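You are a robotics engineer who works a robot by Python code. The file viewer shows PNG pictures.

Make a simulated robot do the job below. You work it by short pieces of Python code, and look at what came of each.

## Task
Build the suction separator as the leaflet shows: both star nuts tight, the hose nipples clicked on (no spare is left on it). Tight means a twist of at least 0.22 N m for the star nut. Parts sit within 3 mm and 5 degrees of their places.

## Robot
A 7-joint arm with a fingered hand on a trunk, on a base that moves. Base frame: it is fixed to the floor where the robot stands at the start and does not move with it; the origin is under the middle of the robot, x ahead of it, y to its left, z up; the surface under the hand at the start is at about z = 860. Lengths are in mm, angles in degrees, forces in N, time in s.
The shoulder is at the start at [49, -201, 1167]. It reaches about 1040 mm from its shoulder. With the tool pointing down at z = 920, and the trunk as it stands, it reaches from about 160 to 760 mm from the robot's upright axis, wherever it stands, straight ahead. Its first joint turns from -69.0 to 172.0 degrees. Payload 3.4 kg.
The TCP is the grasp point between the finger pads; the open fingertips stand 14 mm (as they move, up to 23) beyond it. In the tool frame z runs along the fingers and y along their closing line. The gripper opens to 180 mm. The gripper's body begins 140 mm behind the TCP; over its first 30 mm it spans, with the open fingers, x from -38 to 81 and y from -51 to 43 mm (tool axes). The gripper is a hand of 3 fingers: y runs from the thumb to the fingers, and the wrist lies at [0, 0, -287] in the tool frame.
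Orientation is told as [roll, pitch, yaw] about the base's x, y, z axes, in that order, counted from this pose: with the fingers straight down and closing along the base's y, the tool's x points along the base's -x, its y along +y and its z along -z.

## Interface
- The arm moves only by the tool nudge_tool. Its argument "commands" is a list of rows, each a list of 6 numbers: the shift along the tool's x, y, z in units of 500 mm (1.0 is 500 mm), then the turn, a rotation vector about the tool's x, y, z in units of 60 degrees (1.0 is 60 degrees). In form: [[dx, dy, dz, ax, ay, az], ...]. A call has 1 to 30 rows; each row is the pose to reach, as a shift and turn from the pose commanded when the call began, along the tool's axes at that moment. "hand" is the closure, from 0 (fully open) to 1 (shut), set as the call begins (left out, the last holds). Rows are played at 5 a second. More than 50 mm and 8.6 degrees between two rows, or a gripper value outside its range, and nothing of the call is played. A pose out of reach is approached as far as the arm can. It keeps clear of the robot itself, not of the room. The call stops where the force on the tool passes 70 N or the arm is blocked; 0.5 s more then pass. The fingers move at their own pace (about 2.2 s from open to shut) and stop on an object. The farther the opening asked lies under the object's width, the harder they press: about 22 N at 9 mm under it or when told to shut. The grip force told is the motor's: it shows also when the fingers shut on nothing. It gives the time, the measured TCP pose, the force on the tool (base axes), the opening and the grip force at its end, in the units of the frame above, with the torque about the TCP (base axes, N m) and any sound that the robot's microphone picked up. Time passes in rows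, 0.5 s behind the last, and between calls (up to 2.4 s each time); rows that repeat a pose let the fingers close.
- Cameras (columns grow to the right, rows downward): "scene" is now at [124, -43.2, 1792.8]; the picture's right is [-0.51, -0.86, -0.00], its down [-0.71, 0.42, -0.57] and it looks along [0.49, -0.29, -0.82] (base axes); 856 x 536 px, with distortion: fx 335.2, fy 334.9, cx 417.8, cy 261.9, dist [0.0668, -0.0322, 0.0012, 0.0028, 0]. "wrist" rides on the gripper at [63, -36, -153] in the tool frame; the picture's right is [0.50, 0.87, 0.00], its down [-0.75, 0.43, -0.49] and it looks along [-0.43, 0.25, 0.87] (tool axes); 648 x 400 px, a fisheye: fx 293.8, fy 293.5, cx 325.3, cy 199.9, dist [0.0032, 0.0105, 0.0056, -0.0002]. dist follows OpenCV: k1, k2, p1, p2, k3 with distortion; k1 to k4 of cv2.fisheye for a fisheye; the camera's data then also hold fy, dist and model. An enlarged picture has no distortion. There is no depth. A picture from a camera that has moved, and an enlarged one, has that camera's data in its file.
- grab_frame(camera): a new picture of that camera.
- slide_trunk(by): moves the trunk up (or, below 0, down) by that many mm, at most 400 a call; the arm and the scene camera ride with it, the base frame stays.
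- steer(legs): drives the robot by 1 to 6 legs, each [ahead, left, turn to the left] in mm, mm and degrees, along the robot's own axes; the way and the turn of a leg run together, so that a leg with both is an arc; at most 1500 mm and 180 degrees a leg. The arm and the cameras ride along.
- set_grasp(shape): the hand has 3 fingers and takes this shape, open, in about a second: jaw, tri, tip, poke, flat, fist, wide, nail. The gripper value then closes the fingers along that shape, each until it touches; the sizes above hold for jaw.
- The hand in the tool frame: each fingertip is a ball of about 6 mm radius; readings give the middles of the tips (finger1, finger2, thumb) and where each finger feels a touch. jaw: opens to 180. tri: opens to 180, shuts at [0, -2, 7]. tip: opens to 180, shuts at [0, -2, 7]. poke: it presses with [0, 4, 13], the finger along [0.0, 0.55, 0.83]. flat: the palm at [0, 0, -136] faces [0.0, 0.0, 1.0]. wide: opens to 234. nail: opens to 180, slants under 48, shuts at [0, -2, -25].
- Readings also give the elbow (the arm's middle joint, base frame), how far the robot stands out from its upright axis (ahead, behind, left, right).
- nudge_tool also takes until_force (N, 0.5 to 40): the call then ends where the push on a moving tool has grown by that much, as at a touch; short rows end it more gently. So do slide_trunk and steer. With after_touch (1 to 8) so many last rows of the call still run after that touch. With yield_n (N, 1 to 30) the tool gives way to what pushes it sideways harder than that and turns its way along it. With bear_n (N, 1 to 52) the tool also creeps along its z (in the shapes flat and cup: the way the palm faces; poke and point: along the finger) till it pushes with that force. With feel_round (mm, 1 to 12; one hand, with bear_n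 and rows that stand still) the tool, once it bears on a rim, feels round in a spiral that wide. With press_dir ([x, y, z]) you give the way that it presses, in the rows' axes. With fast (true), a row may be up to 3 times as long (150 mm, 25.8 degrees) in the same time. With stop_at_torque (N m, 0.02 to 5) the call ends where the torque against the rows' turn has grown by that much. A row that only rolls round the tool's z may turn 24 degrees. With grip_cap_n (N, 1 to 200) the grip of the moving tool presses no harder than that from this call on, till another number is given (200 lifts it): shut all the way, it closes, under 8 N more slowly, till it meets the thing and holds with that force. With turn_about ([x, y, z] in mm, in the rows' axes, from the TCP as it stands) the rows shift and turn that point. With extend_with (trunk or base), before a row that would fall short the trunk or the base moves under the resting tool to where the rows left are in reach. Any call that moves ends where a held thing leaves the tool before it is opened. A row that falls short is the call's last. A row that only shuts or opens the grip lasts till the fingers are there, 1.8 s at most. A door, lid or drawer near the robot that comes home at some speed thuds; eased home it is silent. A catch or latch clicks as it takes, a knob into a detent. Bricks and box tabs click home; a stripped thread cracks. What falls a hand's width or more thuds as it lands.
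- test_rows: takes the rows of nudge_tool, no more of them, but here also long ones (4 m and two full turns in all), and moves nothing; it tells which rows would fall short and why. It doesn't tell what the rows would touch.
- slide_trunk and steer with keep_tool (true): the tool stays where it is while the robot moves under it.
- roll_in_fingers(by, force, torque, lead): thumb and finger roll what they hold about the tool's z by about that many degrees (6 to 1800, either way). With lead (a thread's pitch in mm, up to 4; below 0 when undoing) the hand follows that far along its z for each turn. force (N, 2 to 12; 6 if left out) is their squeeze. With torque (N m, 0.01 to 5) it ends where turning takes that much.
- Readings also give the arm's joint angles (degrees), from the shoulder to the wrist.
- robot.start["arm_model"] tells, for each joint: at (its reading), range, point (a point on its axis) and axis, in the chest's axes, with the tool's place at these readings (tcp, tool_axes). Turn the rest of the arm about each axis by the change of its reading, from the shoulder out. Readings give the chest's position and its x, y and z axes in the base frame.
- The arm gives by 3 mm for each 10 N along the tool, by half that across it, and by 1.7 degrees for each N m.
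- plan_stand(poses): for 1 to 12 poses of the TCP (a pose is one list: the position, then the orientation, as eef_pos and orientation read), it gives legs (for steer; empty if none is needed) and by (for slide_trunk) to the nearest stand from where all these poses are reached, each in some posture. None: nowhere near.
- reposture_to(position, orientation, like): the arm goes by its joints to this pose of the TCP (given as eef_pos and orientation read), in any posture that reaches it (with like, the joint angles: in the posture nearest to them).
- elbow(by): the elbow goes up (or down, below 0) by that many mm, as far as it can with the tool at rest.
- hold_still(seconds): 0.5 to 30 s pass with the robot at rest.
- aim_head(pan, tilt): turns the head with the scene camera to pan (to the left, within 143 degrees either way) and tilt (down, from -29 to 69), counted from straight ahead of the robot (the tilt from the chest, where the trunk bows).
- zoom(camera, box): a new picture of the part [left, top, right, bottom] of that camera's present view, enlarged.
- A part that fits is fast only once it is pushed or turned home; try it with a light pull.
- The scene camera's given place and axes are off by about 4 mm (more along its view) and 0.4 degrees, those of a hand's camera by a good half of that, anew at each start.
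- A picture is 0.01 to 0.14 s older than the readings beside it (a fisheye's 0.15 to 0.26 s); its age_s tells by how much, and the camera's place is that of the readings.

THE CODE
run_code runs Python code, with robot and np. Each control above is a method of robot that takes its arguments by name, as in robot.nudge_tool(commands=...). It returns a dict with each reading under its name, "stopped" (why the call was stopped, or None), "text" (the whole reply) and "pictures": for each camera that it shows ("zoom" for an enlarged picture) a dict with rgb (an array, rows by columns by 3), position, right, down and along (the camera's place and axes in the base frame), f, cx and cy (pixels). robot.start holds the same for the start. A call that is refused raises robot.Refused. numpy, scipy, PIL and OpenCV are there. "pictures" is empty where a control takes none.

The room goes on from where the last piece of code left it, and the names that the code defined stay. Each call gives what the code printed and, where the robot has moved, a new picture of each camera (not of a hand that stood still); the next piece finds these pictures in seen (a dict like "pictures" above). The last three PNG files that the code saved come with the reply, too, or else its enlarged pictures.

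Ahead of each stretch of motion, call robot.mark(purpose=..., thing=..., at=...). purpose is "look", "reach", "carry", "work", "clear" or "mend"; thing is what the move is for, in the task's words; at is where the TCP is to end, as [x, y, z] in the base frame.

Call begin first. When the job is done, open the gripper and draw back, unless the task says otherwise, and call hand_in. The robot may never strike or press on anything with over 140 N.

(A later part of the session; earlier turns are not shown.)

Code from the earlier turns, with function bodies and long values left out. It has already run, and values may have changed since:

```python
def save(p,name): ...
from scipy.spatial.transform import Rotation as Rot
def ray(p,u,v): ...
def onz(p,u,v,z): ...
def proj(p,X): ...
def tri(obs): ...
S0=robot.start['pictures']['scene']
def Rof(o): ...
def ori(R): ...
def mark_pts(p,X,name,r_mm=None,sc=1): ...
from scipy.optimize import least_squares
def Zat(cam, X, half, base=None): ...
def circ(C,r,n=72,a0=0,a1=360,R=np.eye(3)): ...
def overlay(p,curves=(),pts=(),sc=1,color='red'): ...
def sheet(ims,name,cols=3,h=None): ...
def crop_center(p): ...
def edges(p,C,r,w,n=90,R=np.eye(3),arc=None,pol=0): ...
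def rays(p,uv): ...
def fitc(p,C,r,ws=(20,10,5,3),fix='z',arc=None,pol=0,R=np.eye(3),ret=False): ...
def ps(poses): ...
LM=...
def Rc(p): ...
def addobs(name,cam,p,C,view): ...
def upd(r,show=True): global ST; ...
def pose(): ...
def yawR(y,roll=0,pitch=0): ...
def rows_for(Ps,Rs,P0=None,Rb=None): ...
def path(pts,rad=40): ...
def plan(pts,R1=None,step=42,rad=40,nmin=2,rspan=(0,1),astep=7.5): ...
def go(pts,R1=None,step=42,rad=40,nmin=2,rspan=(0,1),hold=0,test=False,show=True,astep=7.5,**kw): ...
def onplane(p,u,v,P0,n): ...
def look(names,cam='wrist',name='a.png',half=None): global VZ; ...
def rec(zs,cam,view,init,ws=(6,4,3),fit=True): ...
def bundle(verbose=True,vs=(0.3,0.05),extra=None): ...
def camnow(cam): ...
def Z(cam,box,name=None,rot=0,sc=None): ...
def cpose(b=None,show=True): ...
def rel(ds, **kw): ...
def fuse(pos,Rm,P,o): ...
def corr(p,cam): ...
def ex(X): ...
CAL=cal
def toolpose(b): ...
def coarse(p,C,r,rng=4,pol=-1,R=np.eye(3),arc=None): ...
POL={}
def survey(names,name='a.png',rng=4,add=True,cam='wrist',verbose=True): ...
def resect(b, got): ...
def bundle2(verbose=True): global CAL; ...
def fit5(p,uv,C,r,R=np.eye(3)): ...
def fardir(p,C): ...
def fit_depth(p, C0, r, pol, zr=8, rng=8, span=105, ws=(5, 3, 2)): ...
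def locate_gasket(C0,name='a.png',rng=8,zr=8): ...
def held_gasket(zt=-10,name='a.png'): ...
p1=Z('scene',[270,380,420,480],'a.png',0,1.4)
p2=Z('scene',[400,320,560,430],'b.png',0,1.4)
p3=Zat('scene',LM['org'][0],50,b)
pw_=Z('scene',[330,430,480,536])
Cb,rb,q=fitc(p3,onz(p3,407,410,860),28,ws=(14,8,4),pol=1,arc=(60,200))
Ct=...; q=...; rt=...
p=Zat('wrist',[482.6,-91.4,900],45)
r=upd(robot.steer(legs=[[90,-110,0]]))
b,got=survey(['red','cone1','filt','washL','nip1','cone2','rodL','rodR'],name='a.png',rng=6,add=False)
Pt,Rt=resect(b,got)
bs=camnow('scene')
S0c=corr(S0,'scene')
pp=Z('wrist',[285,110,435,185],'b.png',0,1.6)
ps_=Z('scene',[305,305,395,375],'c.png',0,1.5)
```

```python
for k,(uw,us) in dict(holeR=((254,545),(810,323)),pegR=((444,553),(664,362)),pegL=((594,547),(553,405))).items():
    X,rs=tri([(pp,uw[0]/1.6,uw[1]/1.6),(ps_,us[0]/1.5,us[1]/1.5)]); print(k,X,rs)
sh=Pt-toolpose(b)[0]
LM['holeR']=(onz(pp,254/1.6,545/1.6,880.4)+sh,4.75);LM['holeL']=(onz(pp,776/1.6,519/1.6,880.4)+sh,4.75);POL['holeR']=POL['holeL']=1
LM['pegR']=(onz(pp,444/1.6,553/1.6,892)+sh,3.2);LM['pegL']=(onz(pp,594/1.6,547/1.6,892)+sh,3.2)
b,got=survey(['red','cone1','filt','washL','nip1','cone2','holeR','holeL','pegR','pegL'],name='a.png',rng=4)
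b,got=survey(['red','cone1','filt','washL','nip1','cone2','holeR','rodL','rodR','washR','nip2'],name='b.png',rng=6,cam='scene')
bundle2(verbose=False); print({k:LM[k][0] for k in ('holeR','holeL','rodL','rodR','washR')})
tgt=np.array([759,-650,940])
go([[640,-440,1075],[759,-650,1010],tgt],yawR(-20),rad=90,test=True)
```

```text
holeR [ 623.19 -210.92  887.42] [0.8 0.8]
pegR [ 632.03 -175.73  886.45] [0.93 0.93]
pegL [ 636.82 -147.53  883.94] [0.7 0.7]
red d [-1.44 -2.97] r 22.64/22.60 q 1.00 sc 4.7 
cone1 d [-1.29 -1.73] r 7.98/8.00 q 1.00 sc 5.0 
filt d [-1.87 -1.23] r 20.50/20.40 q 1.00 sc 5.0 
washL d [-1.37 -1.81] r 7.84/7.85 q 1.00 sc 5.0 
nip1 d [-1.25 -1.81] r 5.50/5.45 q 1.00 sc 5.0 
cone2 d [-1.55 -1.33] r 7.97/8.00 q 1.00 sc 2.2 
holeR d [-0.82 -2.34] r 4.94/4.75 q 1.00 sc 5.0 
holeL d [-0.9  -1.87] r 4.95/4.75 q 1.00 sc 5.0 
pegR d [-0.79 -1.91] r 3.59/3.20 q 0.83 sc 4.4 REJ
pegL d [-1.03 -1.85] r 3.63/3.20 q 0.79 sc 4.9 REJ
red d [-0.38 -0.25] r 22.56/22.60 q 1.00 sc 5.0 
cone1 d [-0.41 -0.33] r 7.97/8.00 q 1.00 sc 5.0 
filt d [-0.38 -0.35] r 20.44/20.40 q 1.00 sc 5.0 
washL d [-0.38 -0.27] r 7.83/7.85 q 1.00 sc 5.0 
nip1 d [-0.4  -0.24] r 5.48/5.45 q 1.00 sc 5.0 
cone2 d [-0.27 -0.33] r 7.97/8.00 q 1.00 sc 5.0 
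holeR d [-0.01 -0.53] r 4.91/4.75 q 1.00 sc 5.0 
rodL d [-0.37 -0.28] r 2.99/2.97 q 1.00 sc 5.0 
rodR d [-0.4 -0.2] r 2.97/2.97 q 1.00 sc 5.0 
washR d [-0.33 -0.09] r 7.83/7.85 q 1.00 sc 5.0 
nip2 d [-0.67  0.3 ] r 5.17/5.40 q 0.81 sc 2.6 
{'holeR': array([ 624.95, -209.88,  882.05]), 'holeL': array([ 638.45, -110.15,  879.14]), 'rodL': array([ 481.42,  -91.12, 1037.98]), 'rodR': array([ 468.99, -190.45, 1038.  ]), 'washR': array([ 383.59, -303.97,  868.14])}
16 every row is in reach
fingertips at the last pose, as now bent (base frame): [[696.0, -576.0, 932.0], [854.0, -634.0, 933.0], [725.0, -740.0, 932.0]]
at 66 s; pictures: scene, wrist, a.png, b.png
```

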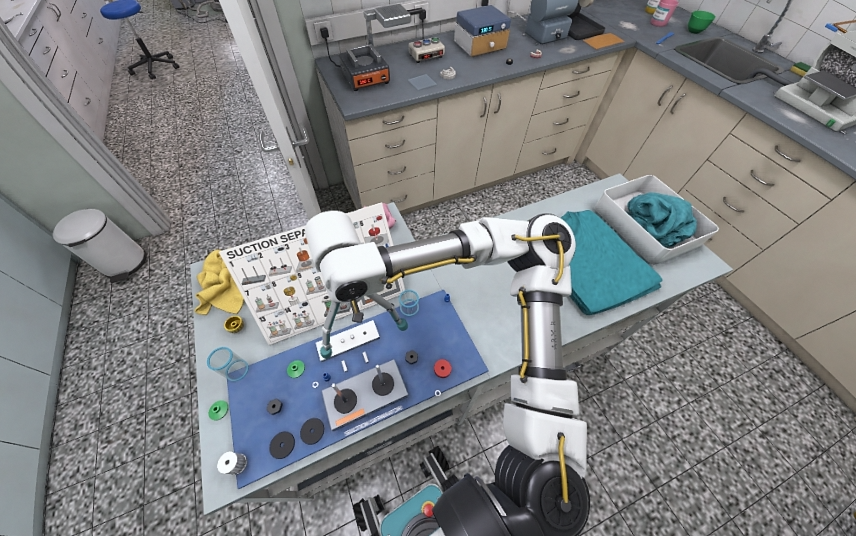

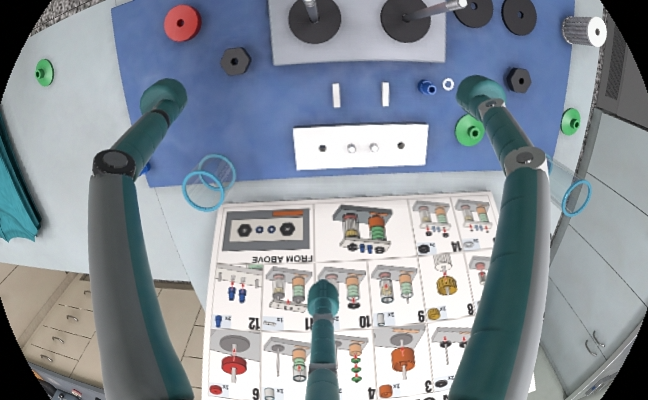

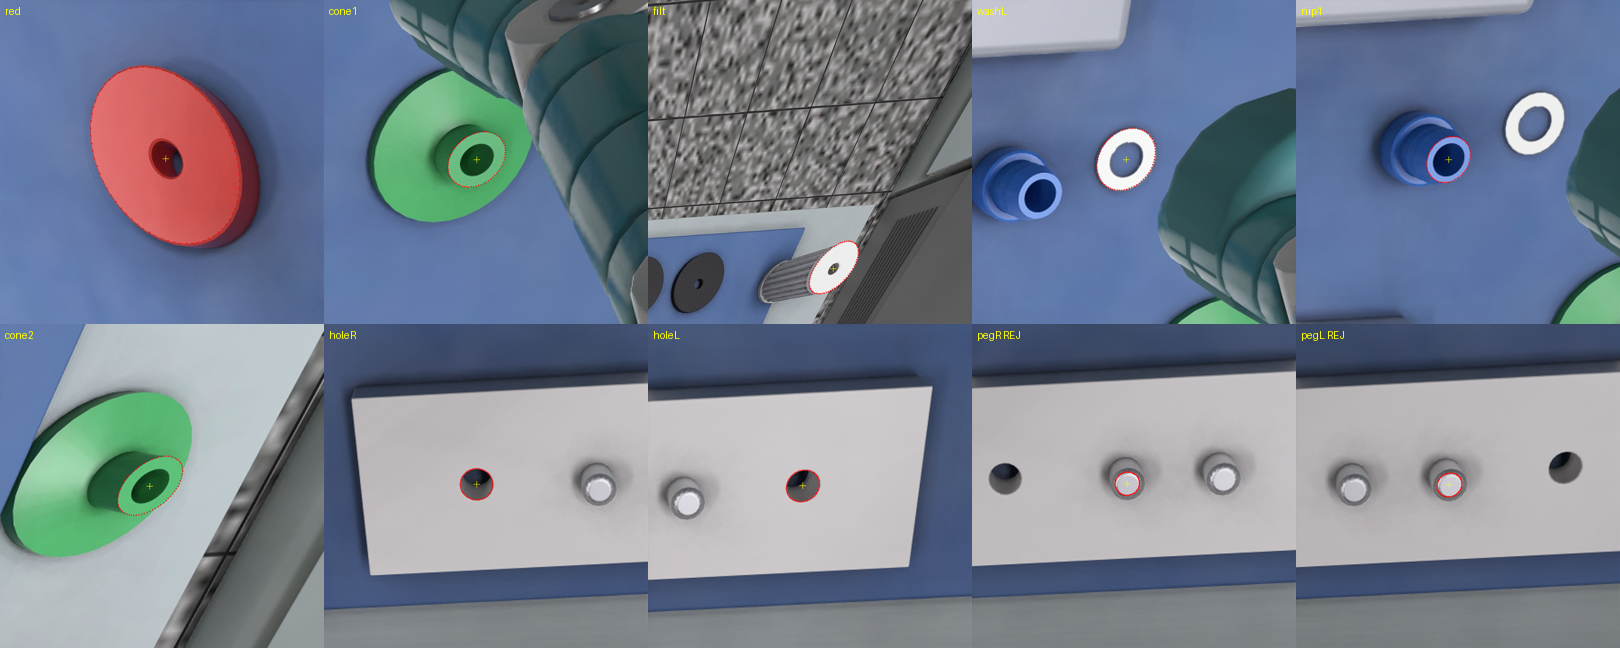

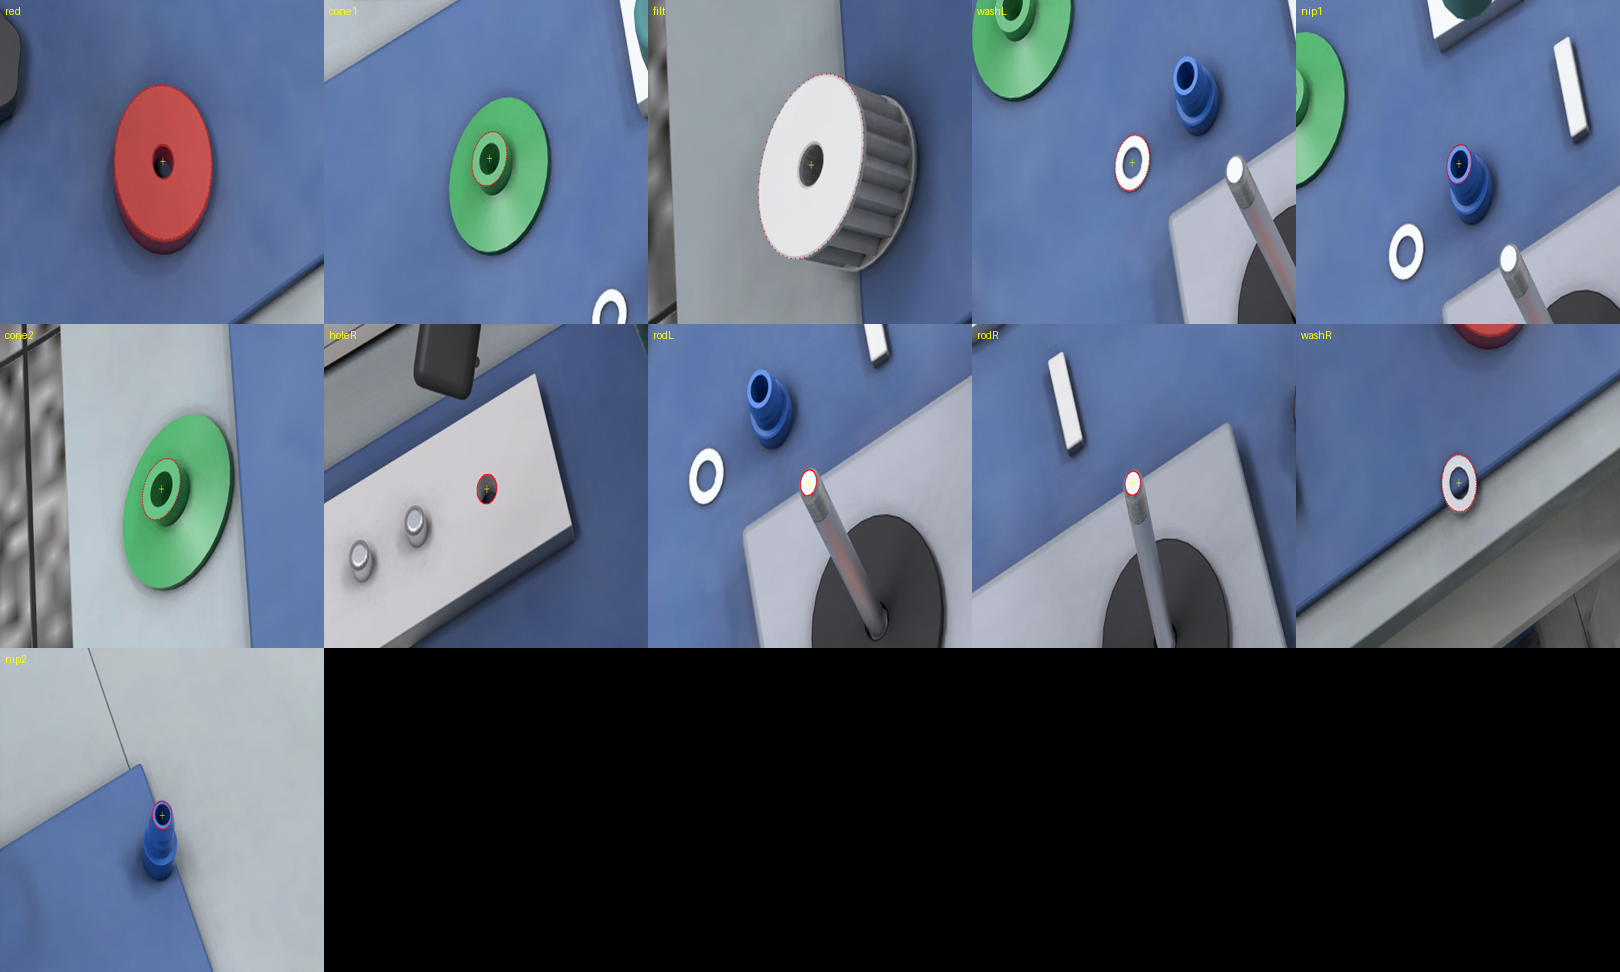

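```python
LM['holeR']=(LM['holeR'][0],4.92);LM['holeL']=(np.r_[LM['holeL'][0][:2]+[-1.2,-0.8],882],4.92)
tgt=np.array([758.5,-649.8,892])
robot.mark(purpose='reach',thing='orange cup',at=list(tgt))
r=go([[640,-440,1075],[758.5,-649.8,1000],tgt],yawR(-20),rad=80,hand=0.55)
def fit_top(C0,r,pol=-1,half=None,name='a.png',zr=3,rng=5,span=180,extra=(),gam=1):
    b=camnow('wrist'); p=Zat('wrist',C0,half or r*1.25+3,b)
    C,q=fit_depth(p,np.array(C0,float),r,pol,zr,rng,span=span)
    P,R=toolpose(b); print('centre',C,'q',round(q,2),'tool',R.T@(C-P))
    if name: overlay(p,[circ(C,r)]+[circ(C+[0,0,dz],rr) for rr,dz in extra],[C],sc=1.3).save(name)
    return C,P,R,p
C,P,R,p=fit_top([758.5,-649.8,900],28.41,pol=0,extra=[(8,0),(4.7,0)])
```

```text
t: 70.3
eef_pos: [760.0, -649.1, 890.5]
orientation: [-0.1, 0.1, -20.1]
contact_force: [-0.1, 0.0, 0.0]
torque: [-0.01, -0.01, -0.04]
finger_gap: 81.0
grip_force: 0.2
fingertips: [[40.7, 23.3, 7.3], [-40.8, 23.4, 7.0], [0.3, -47.3, 7.2]]
joint angles: [97.5, 54.4, -90.1, 64.1, 90.0, -91.6, -60.4]
joints allow a turn about the tool's z of: [230.0, -110.0]
robot x, y, heading: [90.9, -108.1, -0.3]
chest position: [124.7, -113.9, 1165.1]
centre [ 757.25 -652.43  900.13] q 1.0 tool [ 1.41 -3.92 -9.35]
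at 70 s; pictures: scene, wrist, a.png
```

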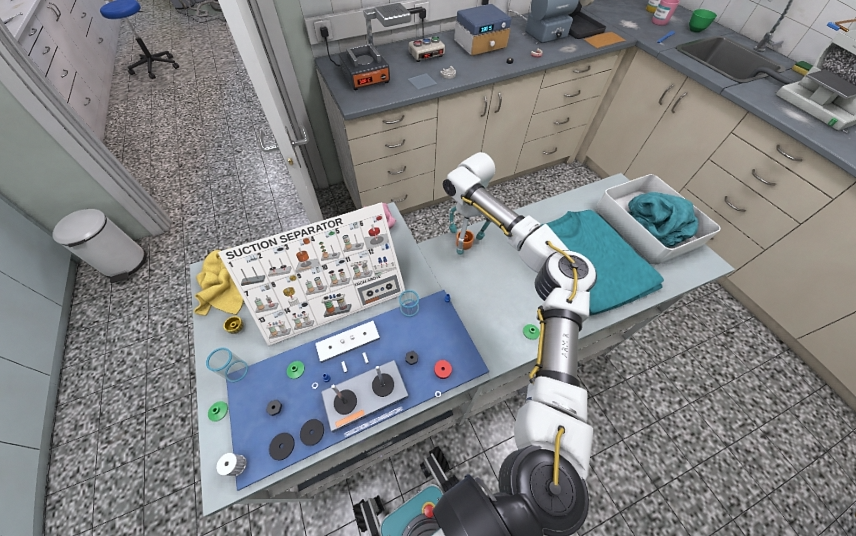

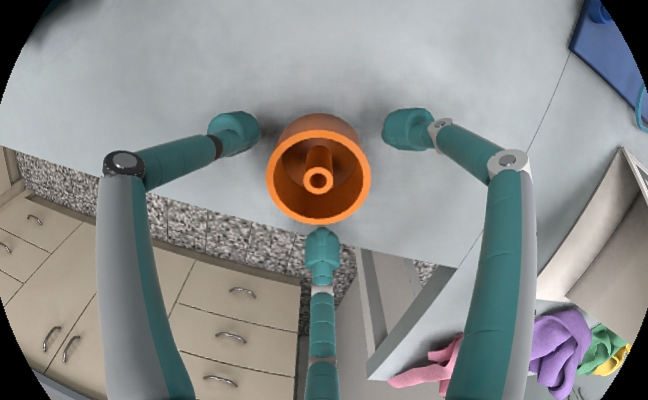

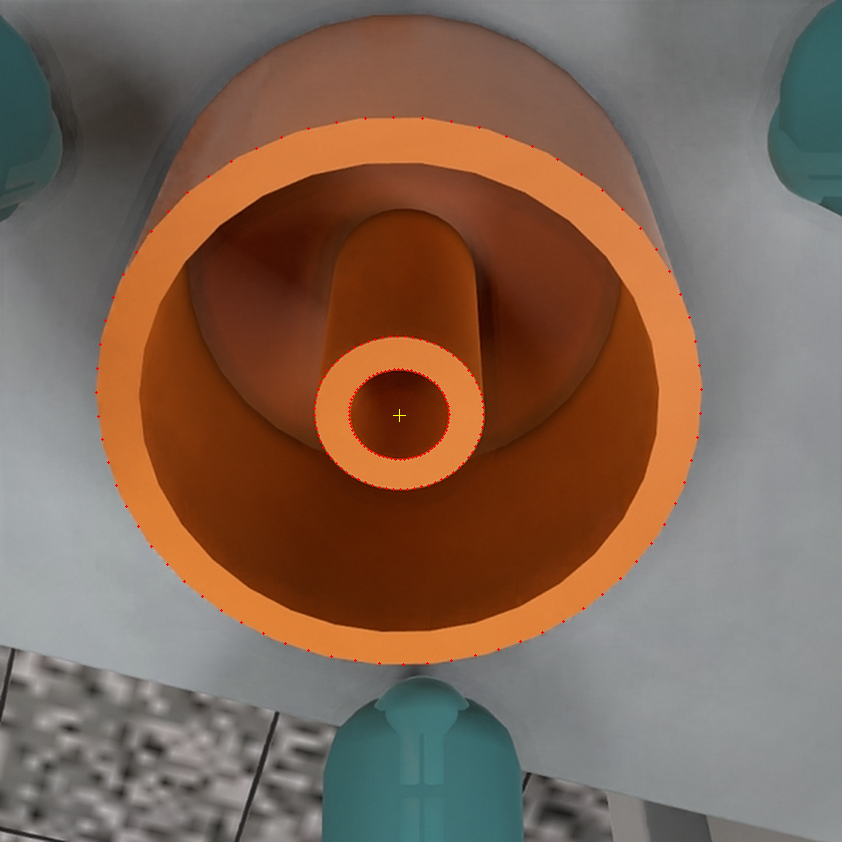

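```python
print(CAL)
GC=np.array([0.3,-1.8,0])
e=(C-P)-R@GC
r=rel([[e[0],e[1],0]]*3,hand=0.76,grip_cap_n=8)
if r['grip_force']>4:
    robot.mark(purpose='carry',thing='orange cup',at=[481.4,-91,1075])
    r=rel([[0,0,z] for z in (3,10,22,40)])
    P,R=pose()
    C,P,R,p=fit_top(P+R@[0.3,-1.8,-9.4],28.41,pol=0,extra=[(8,0),(4.7,0),(28.41,-40)])
```

```text
{'wrist': array([ 0.51, -0.7 ,  1.53, -0.09,  0.08,  0.22]), 'scene': array([-2.46,  0.92,  4.84,  0.04, -0.23,  0.01])}
t: 71.3
eef_pos: [756.2, -650.4, 891.2]
orientation: [-0.1, 0.1, -20.1]
contact_force: [0.1, 0.7, -0.1]
mean force: [-0.02, 0.03, 0.21]
torque: [0.02, 0.01, 0.04]
finger_gap: 53.6
grip_force: 8.0
fingertips: [[28.4, 16.5, 6.8], [-28.6, 17.2, 7.0], [-0.8, -30.8, 5.3]]
touch: [[23.6, 14.4, 7.0], [-25.2, 14.9, 6.8], [-1.3, -26.7, 6.2]]
joint angles: [97.5, 54.9, -90.0, 64.5, 89.9, -91.6, -60.4]
joints allow a turn about the tool's z of: [230.0, -110.0]
robot x, y, heading: [90.9, -108.1, -0.3]
chest position: [124.7, -113.9, 1165.1]
t: 72.6
eef_pos: [755.5, -651.2, 929.1]
orientation: [-0.1, 0.1, -20.1]
contact_force: [-1.1, 0.3, 0.0]
torque: [0.0, -0.02, 0.0]
finger_gap: 53.6
grip_force: 8.1
fingertips: [[27.8, 15.7, 6.1], [-28.6, 17.2, 7.0], [-0.8, -30.8, 5.3]]
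touch: [[24.2, 14.3, 6.4], [-26.0, 15.0, 7.2], [-1.2, -27.1, 5.8]]
joint angles: [100.4, 54.6, -88.4, 63.9, 89.7, -95.9, -60.7]
joints allow a turn about the tool's z of: [230.0, -110.0]
robot x, y, heading: [91.0, -108.1, -0.3]
chest position: [124.7, -113.9, 1165.1]
centre [ 755.62 -651.73  938.45] q 0.94 tool [-0.34 -0.34 -9.05]
at 73 s; pictures: scene, wrist, a.png
```

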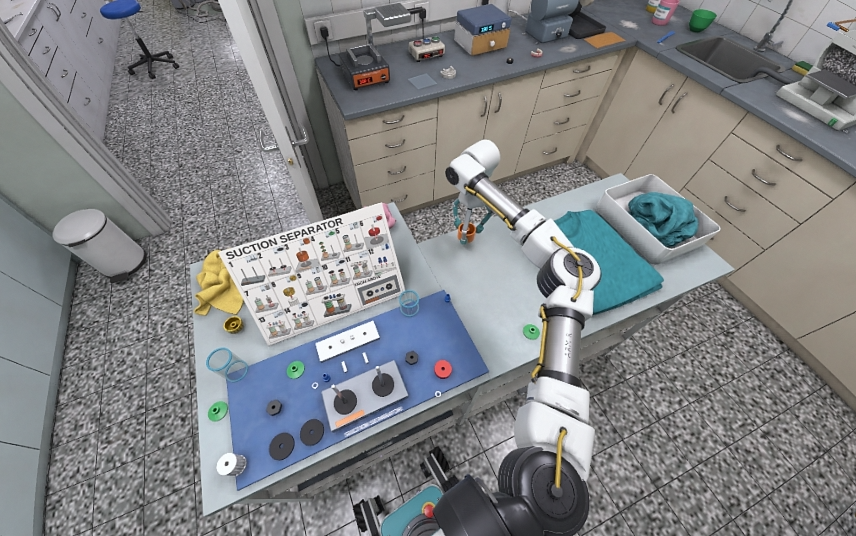

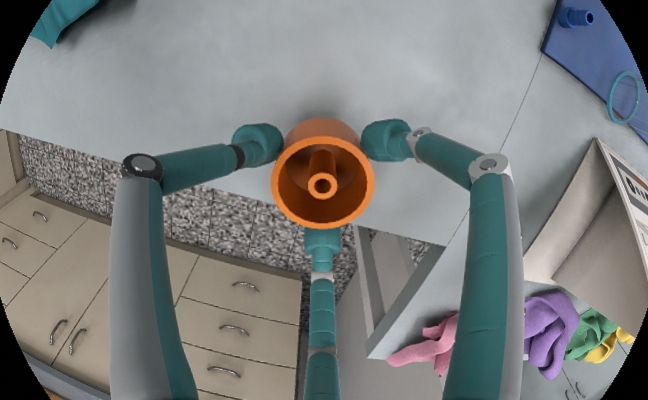

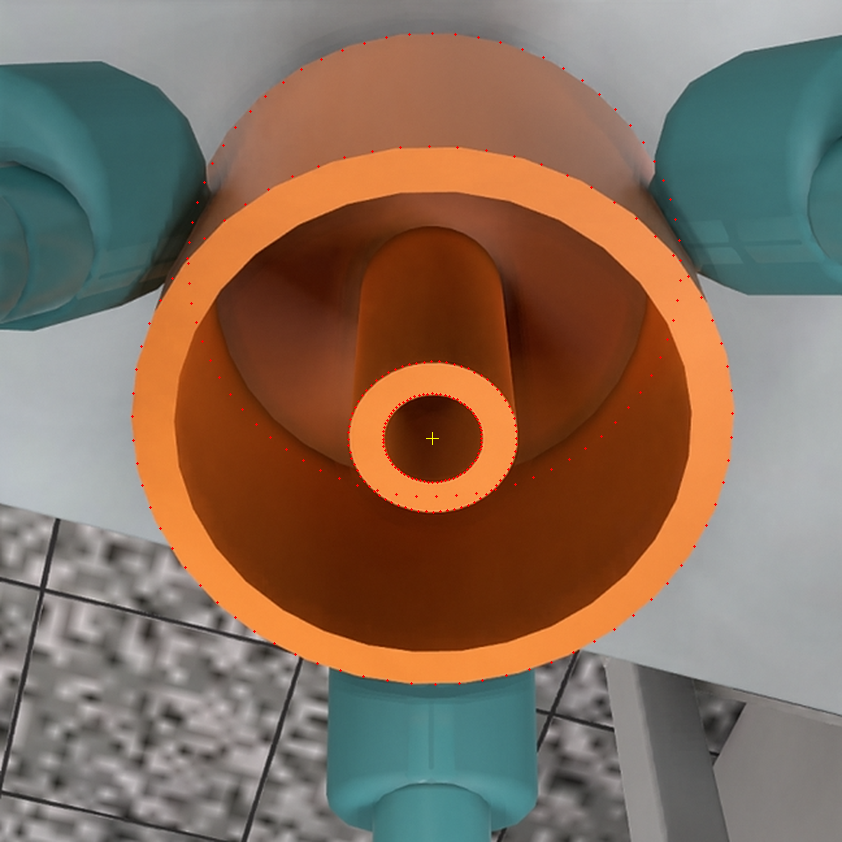

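```python
hb=R.T@(C-P)+[0,0,40]
R1=yawR(-60)
tgt=LM['rodL'][0]+[0,0,6]-R1@hb
P,R=pose()
r=go([[700,-590,1060],[570,-330,1100],[tgt[0],tgt[1],1100],tgt],R1,step=46,rad=60)
LMS=['rodL','rodR','red','washL','washR','nip1','nip2','cone1','cone2','filt','holeR','holeL']
b,got=survey(LMS,name='c.png')
Pt,Rt=resect(b,got)
C,P,R,p=fit_top(toolpose(b)[0]+toolpose(b)[1]@(hb-[0,0,40]),28.41,pol=0,extra=[(8,0),(4.7,0),(28.41,-40)],zr=1.5,rng=2)
hb=R.T@(C-P)+[0,0,40]; e=Pt+Rt@hb-LM['rodL'][0]; print('bore-rod',e)
```

```text
t: 76.7
eef_pos: [480.6, -90.8, 1075.9]
orientation: [0.5, -0.1, -59.9]
contact_force: [0.0, 0.3, -0.2]
torque: [0.06, -0.02, -0.01]
finger_gap: 53.4
grip_force: 7.9
fingertips: [[28.1, 15.0, 7.0], [-29.0, 16.2, 6.6], [0.4, -31.8, 7.6]]
touch: [[24.7, 13.0, 6.9], [-25.7, 12.4, 7.3], [-0.2, -28.0, 6.7]]
joint angles: [124.3, 26.7, -82.6, 125.9, 122.1, -90.9, 71.0]
joints allow a turn about the tool's z of: [140.0, -250.0]
robot x, y, heading: [90.9, -108.2, -0.3]
chest position: [122.4, -109.6, 1168.7]
rodL d [ 2.64 -2.68] r 8.17/2.97 q 1.00 sc 0.5 REJ
rodR d [-0.18  0.44] r 2.96/2.97 q 1.00 sc 5.0 
red d [-2.9   1.06] r 22.51/22.60 q 0.71 sc 0.4 REJ
washL d [-1.1  -9.41] r 19.00/7.85 q 0.67 sc 0.8 REJ
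washR d [-0.11  0.16] r 7.81/7.85 q 1.00 sc 5.0 
nip1 d [-0.53 -0.01] r 5.46/5.45 q 0.94 sc 2.9 
nip2 d [ 4.51 -7.09] r 5.83/5.40 q 0.86 sc 1.3 REJ
cone1 d [-0.75 -0.2 ] r 7.95/8.00 q 1.00 sc 5.0 
cone2 d [-0.64 -0.69] r 7.95/8.00 q 1.00 sc 4.0 
filt d [-0.23 -0.65] r 20.39/20.40 q 1.00 sc 5.0 
holeR d [-0.89  0.49] r 4.83/4.92 q 1.00 sc 3.1 
holeL d [-0.74  0.41] r 4.89/4.92 q 1.00 sc 5.0 
true TCP [ 480.61  -90.63 1076.9 ] shift [-0.02  0.04  0.72] +- [0.22 0.31 0.19] rot [ 0.   -0.05 -0.  ] cost 2.0 n 8
centre [ 479.29  -91.31 1086.05] q 0.92 tool [ 0.12 -1.4  -9.88]
bore-rod [-1.82  0.    8.79]
at 77 s; pictures: scene, wrist, c.png, a.png
```

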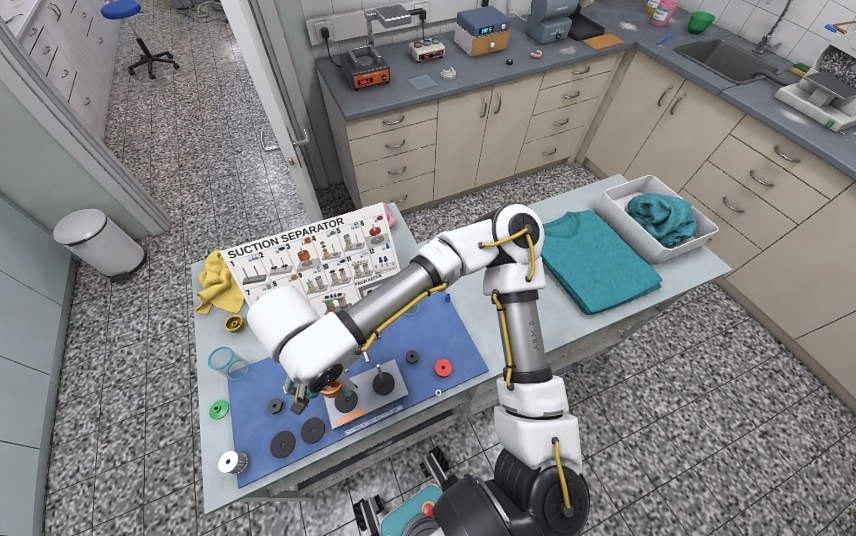

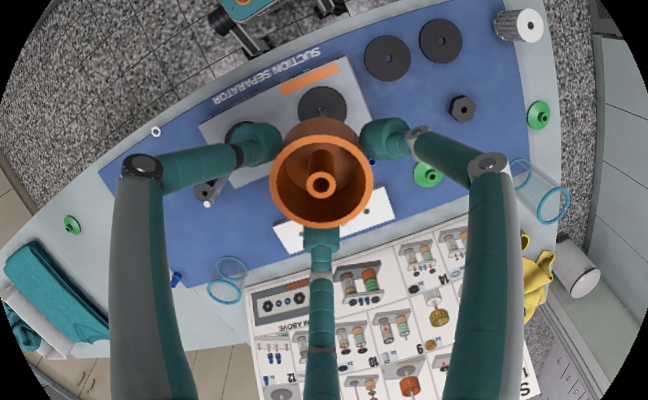

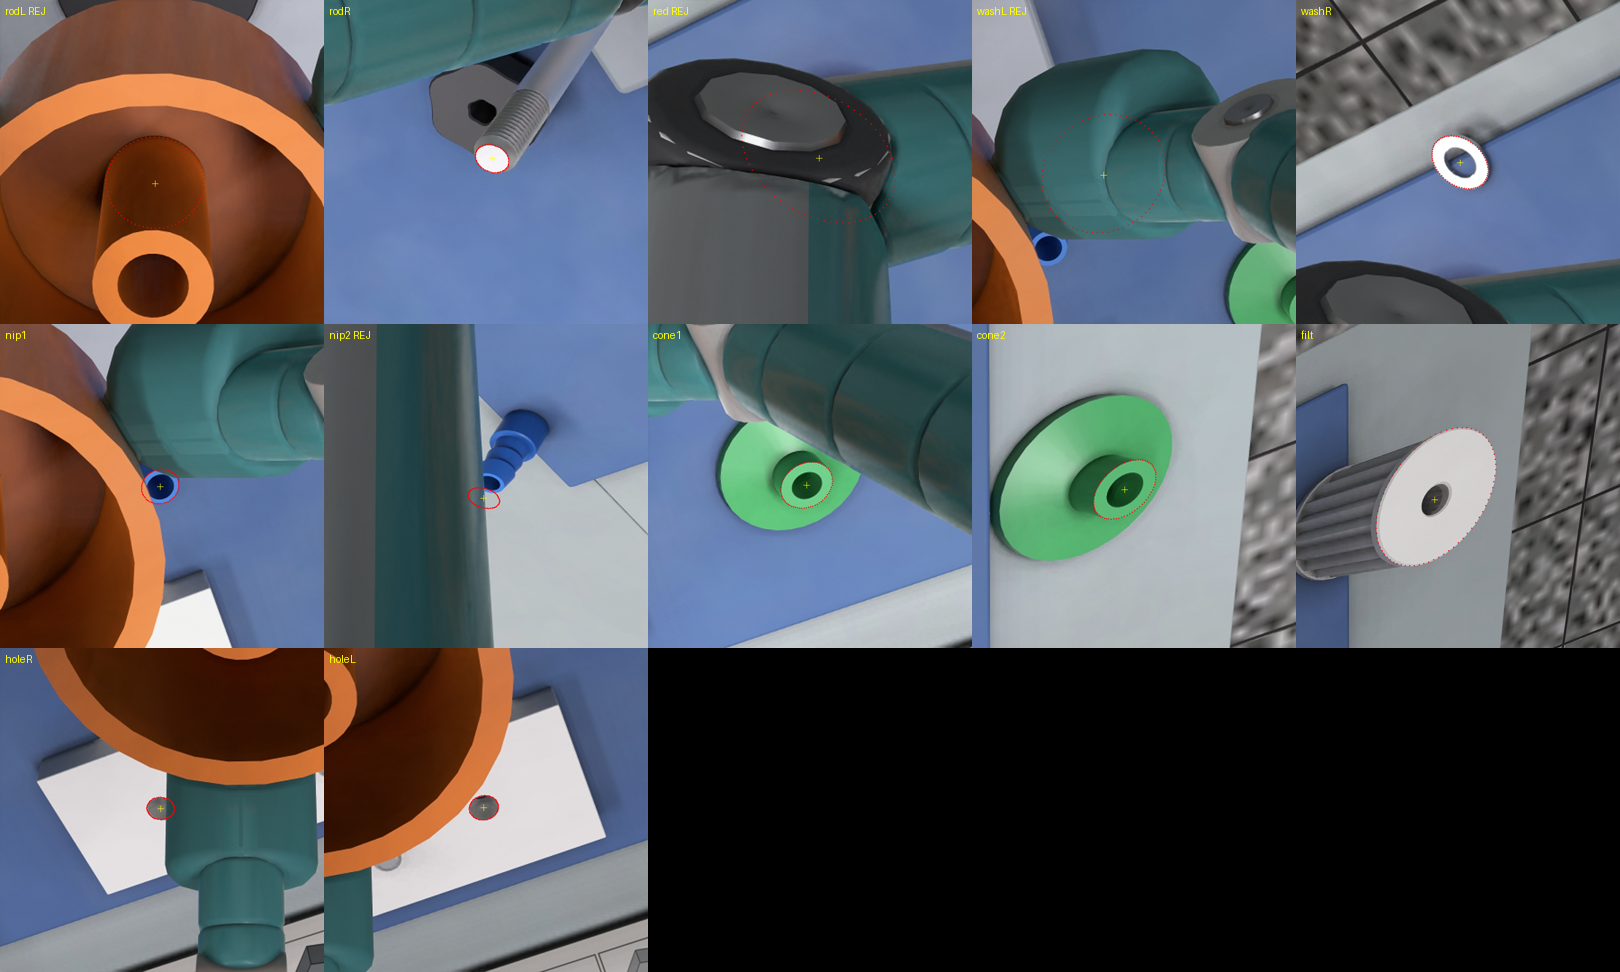

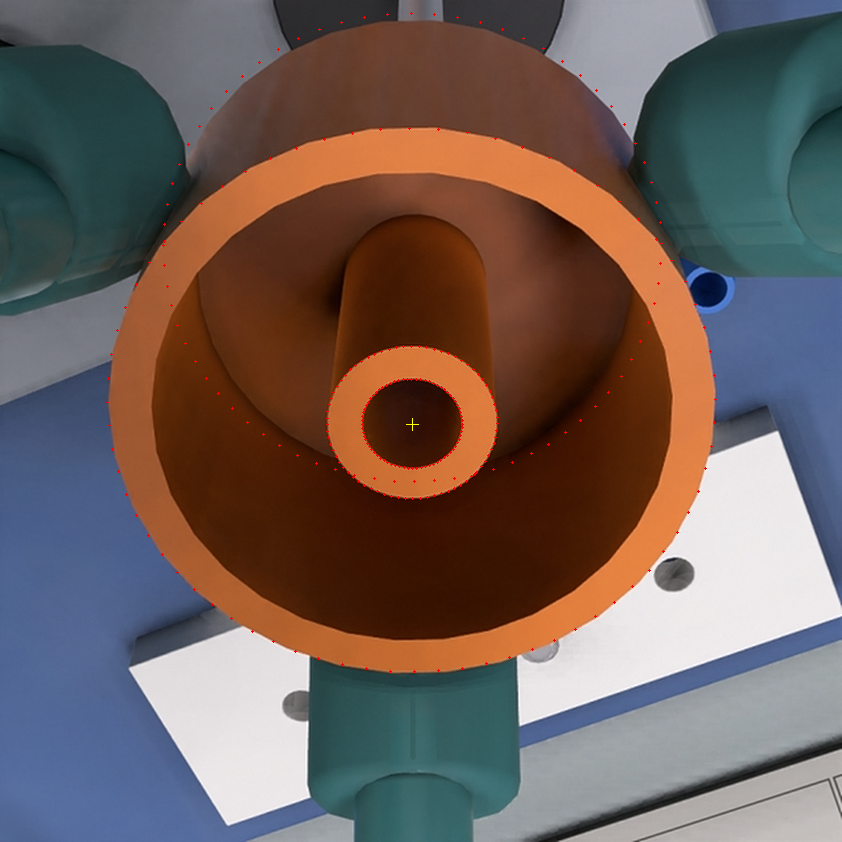

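```python
def fit_axis(p,C,circles,ws=(7,4,2.5),name='a.png',prior=5,n0=None):
    # circles: (r,dz,mode,pol); mode 'full','near','far' with half-span
    C=np.array(C,float); o=p['position']; x=np.zeros(5); a=fardir(p,C)
    if n0 is not None: x[3:]=n0
    def un(x): return C+x[:3],Rot.from_rotvec(np.radians([x[3],x[4],0])).as_matrix()
    def arc(m): return None if m=='full' else ((a-m[1],a+m[1]) if m[0]=='far' else (a+180-m[1],a+180+m[1]))
    for w in ws:
        c,Rr=un(x); E=[]
        for r,dz,m,pol in circles:
            e=edges(p,c+Rr[:,2]*dz,r,w,R=Rr,arc=arc(m),pol=pol,n=120)
            if len(e): E.append((rays(p,e),r,dz))
        def res(x):
            c,Rr=un(x); n=Rr[:,2]; out=[]
            for d,r,dz in E:
                cc=c+n*dz; t=((cc-o)@n)/(d@n); out.append(np.linalg.norm(o+d*t[:,None]-cc,axis=1)-r)
            return np.r_[np.concatenate(out),x[3:]/prior*0.1]
        s=least_squares(res,x,loss='cauchy',f_scale=0.04*w); x=s.x
    c,Rr=un(x)
    if name: overlay(p,[circ(c+Rr[:,2]*dz,r,R=Rr,**({} if m=='full' else dict(a0=arc(m)[0],a1=arc(m)[1],n=30))) for r,dz,m,pol in circles],[c],sc=1.3).save(name)
    print('top',c,'tilt',x[3:],'med %.3f'%np.median(np.abs(s.fun)))
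    return c,Rr[:,2]
CUP=[(28.41,0,'full',0),(7.97,0,'full',-1),(28.41,-40,('near',50),0)]
c,n=fit_axis(p,C,CUP,ws=(9,5,3))
def true_pt(X,b,Pt,Rt):
    P,R=toolpose(b); return Pt+Rt@(R.T@(X-P))
print('top-rod',true_pt(c,b,Pt,Rt)-LM['rodL'][0],'bottom-rod',true_pt(c-40*n,b,Pt,Rt)-LM['rodL'][0])
```

```text
top [ 479.49  -91.46 1085.46] tilt [-0.16 -1.01] med 0.026
top-rod [-1.97 -0.29 48.2 ] bottom-rod [-1.22 -0.4   8.2 ]
at 77 s; pictures: a.png
```

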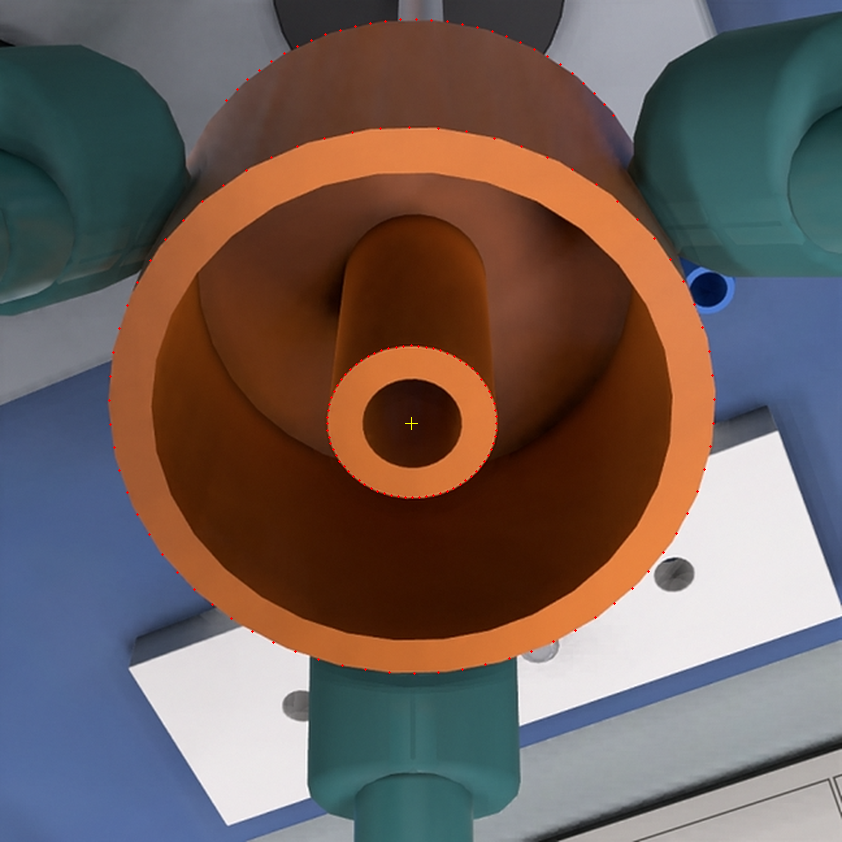

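```python
def align_rows(Xb,n,Pt,target_xy,zs,nfix=1):
    # Xb: true place of the part's lower centre, n its axis; zs: heights wanted for that point
    ax=np.cross(n,[0,0,1.]); Rw=Rot.from_rotvec(ax).as_matrix(); P,R=pose(); rows=[]
    for i,z in enumerate(zs):
        f=min(1,(i+1)/nfix); Rf=Rot.from_rotvec(ax*f).as_matrix()
        xy=Xb[:2]+(np.array(target_xy[:2])-Xb[:2])*f
        d=np.r_[xy,z]+Rf@(Pt-Xb)-Pt
        rows.append(list(map(float,np.r_[R.T@d/500,np.degrees(R.T@ax*f)/60])))
    return rows
def insert(Xb,n,Pt,target_xy,zs,nfix=1,**kw):
    return upd(robot.nudge_tool(commands=align_rows(Xb,n,Pt,target_xy,zs,nfix),**kw))
Xb=true_pt(c-40*n,b,Pt,Rt)
robot.mark(purpose='carry',thing='orange cup',at=[481.4,-91,929])
zs=[1044,1041,1038.5,1036,1032,1027,1022,1019,1016,1012,1000,980,960,940,920,908,903,900,898,896.5]
r=insert(Xb,n,Pt,LM['rodL'][0],zs,until_force=6)
```

```text
t: 84.1
eef_pos: [482.7, -90.9, 927.6]
orientation: [-0.5, 0.6, -59.9]
contact_force: [-0.1, 0.8, 1.2]
torque: [-0.06, -0.01, -0.01]
finger_gap: 53.1
grip_force: 8.1
fingertips: [[27.2, 15.3, 7.6], [-28.9, 14.9, 7.0], [0.4, -31.8, 7.6]]
touch: [[23.9, 12.8, 7.4], [-26.4, 13.8, 6.7], [-1.1, -28.9, 7.2]]
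joint angles: [111.7, 26.7, -96.0, 134.1, 102.0, -80.7, 75.4]
joints allow a turn about the tool's z of: [100.0, -250.0]
robot x, y, heading: [91.0, -108.1, -0.3]
chest position: [122.0, -111.4, 1170.3]
at 84 s; pictures: scene, wrist
```

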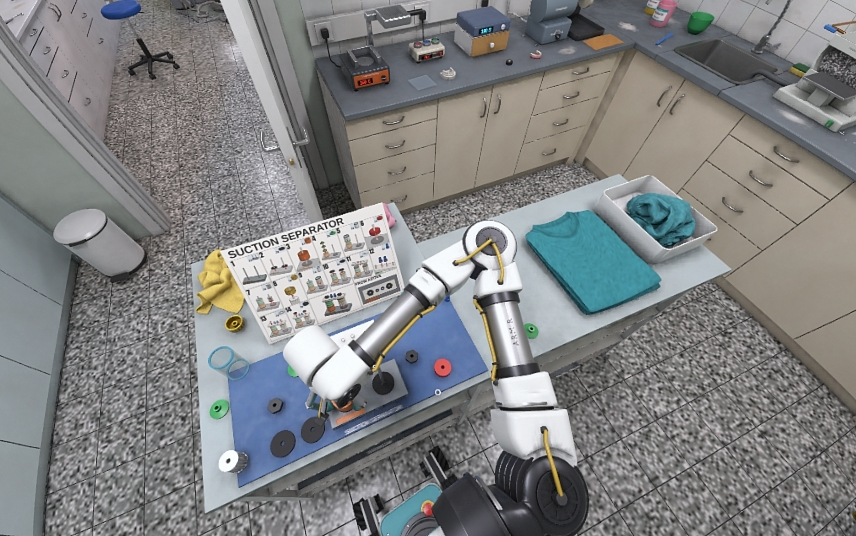

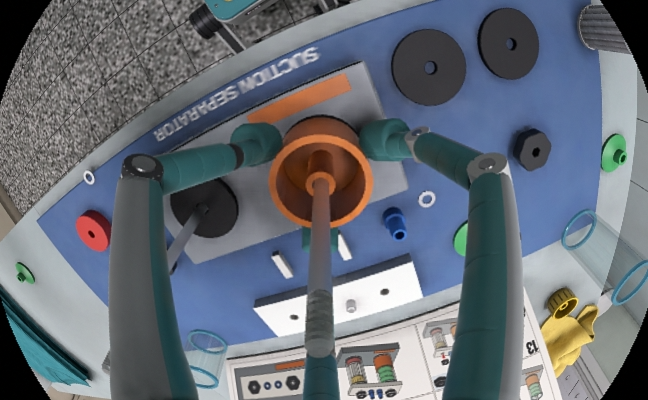

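```python
bs=camnow('scene'); p=Zat('scene',[394,-629.4,878],35,bs)
C,sc=coarse(p,[394,-629.4,877.8],8,rng=8,pol=-1); C,r_,q=fitc(p,C,8,pol=-1,ws=(4,3)); print(C,r_,q,sc); overlay(p,[circ(C,r_)]).save('b.png')
LM['cone3']=(np.array([393.5,-630,877.8]) if not (q>.8 and abs(r_-8)<.4) else C,8)
def leave_and_reach(tgt,yaw,hand,thing,via=(),ztop=1065,zapp=None,pre=1,show=True):
    # open, rise off the rod, then one flowing path to the next grasp
    P,R=pose()
    robot.mark(purpose='clear',thing=LASTTHING[0],at=[P[0],P[1],ztop])
    L=ztop-P[2]; n=max(2,int(np.ceil(L/45)))
    zs=[0]*pre+[4]+list(np.linspace(0,L,n+1)[1:])
    rel([[0,0,z] for z in zs],hand=hand,show=False)
    robot.mark(purpose='reach',thing=thing,at=list(map(float,tgt)))
    LASTTHING[0]=thing
LASTTHING=['orange cup']
tgt=LM['cone3'][0]+[0,0,4]
leave_and_reach(tgt,-20,0.6,'green cone')
p=Zat('wrist',[481.4,-91,930],45); save(p,'c.png')
r=go([[470,-230,1075],[tgt[0],tgt[1],990],tgt],yawR(-20),rad=90,hand=0.78)
C,P,R,p=fit_top(LM['cone3'][0],7.97,pol=-1,half=28,extra=[(4.7,0),(23,-15),(23,-18),(8,-9)])
```

```text
[ 393.2  -629.35  877.8 ] 7.976660310815134 1.0 5.0
t: 92.2
eef_pos: [392.0, -631.1, 880.7]
orientation: [0.1, 0.0, -20.3]
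contact_force: [0.4, -0.1, -0.4]
torque: [-0.02, -0.01, 0.02]
finger_gap: 39.7
grip_force: 0.0
fingertips: [[22.6, 13.1, 7.2], [-23.2, 13.1, 7.2], [0.4, -26.0, 7.2]]
joint angles: [103.3, 111.6, -95.1, 135.6, 89.2, -93.6, -45.7]
joints allow a turn about the tool's z of: [210.0, -120.0]
robot x, y, heading: [90.9, -108.1, -0.3]
chest position: [119.4, -115.3, 1168.4]
centre [ 392.58 -630.    879.15] q 1.0 tool [0.01 1.06 1.68]
at 92 s; pictures: scene, wrist, b.png, c.png, a.png
```

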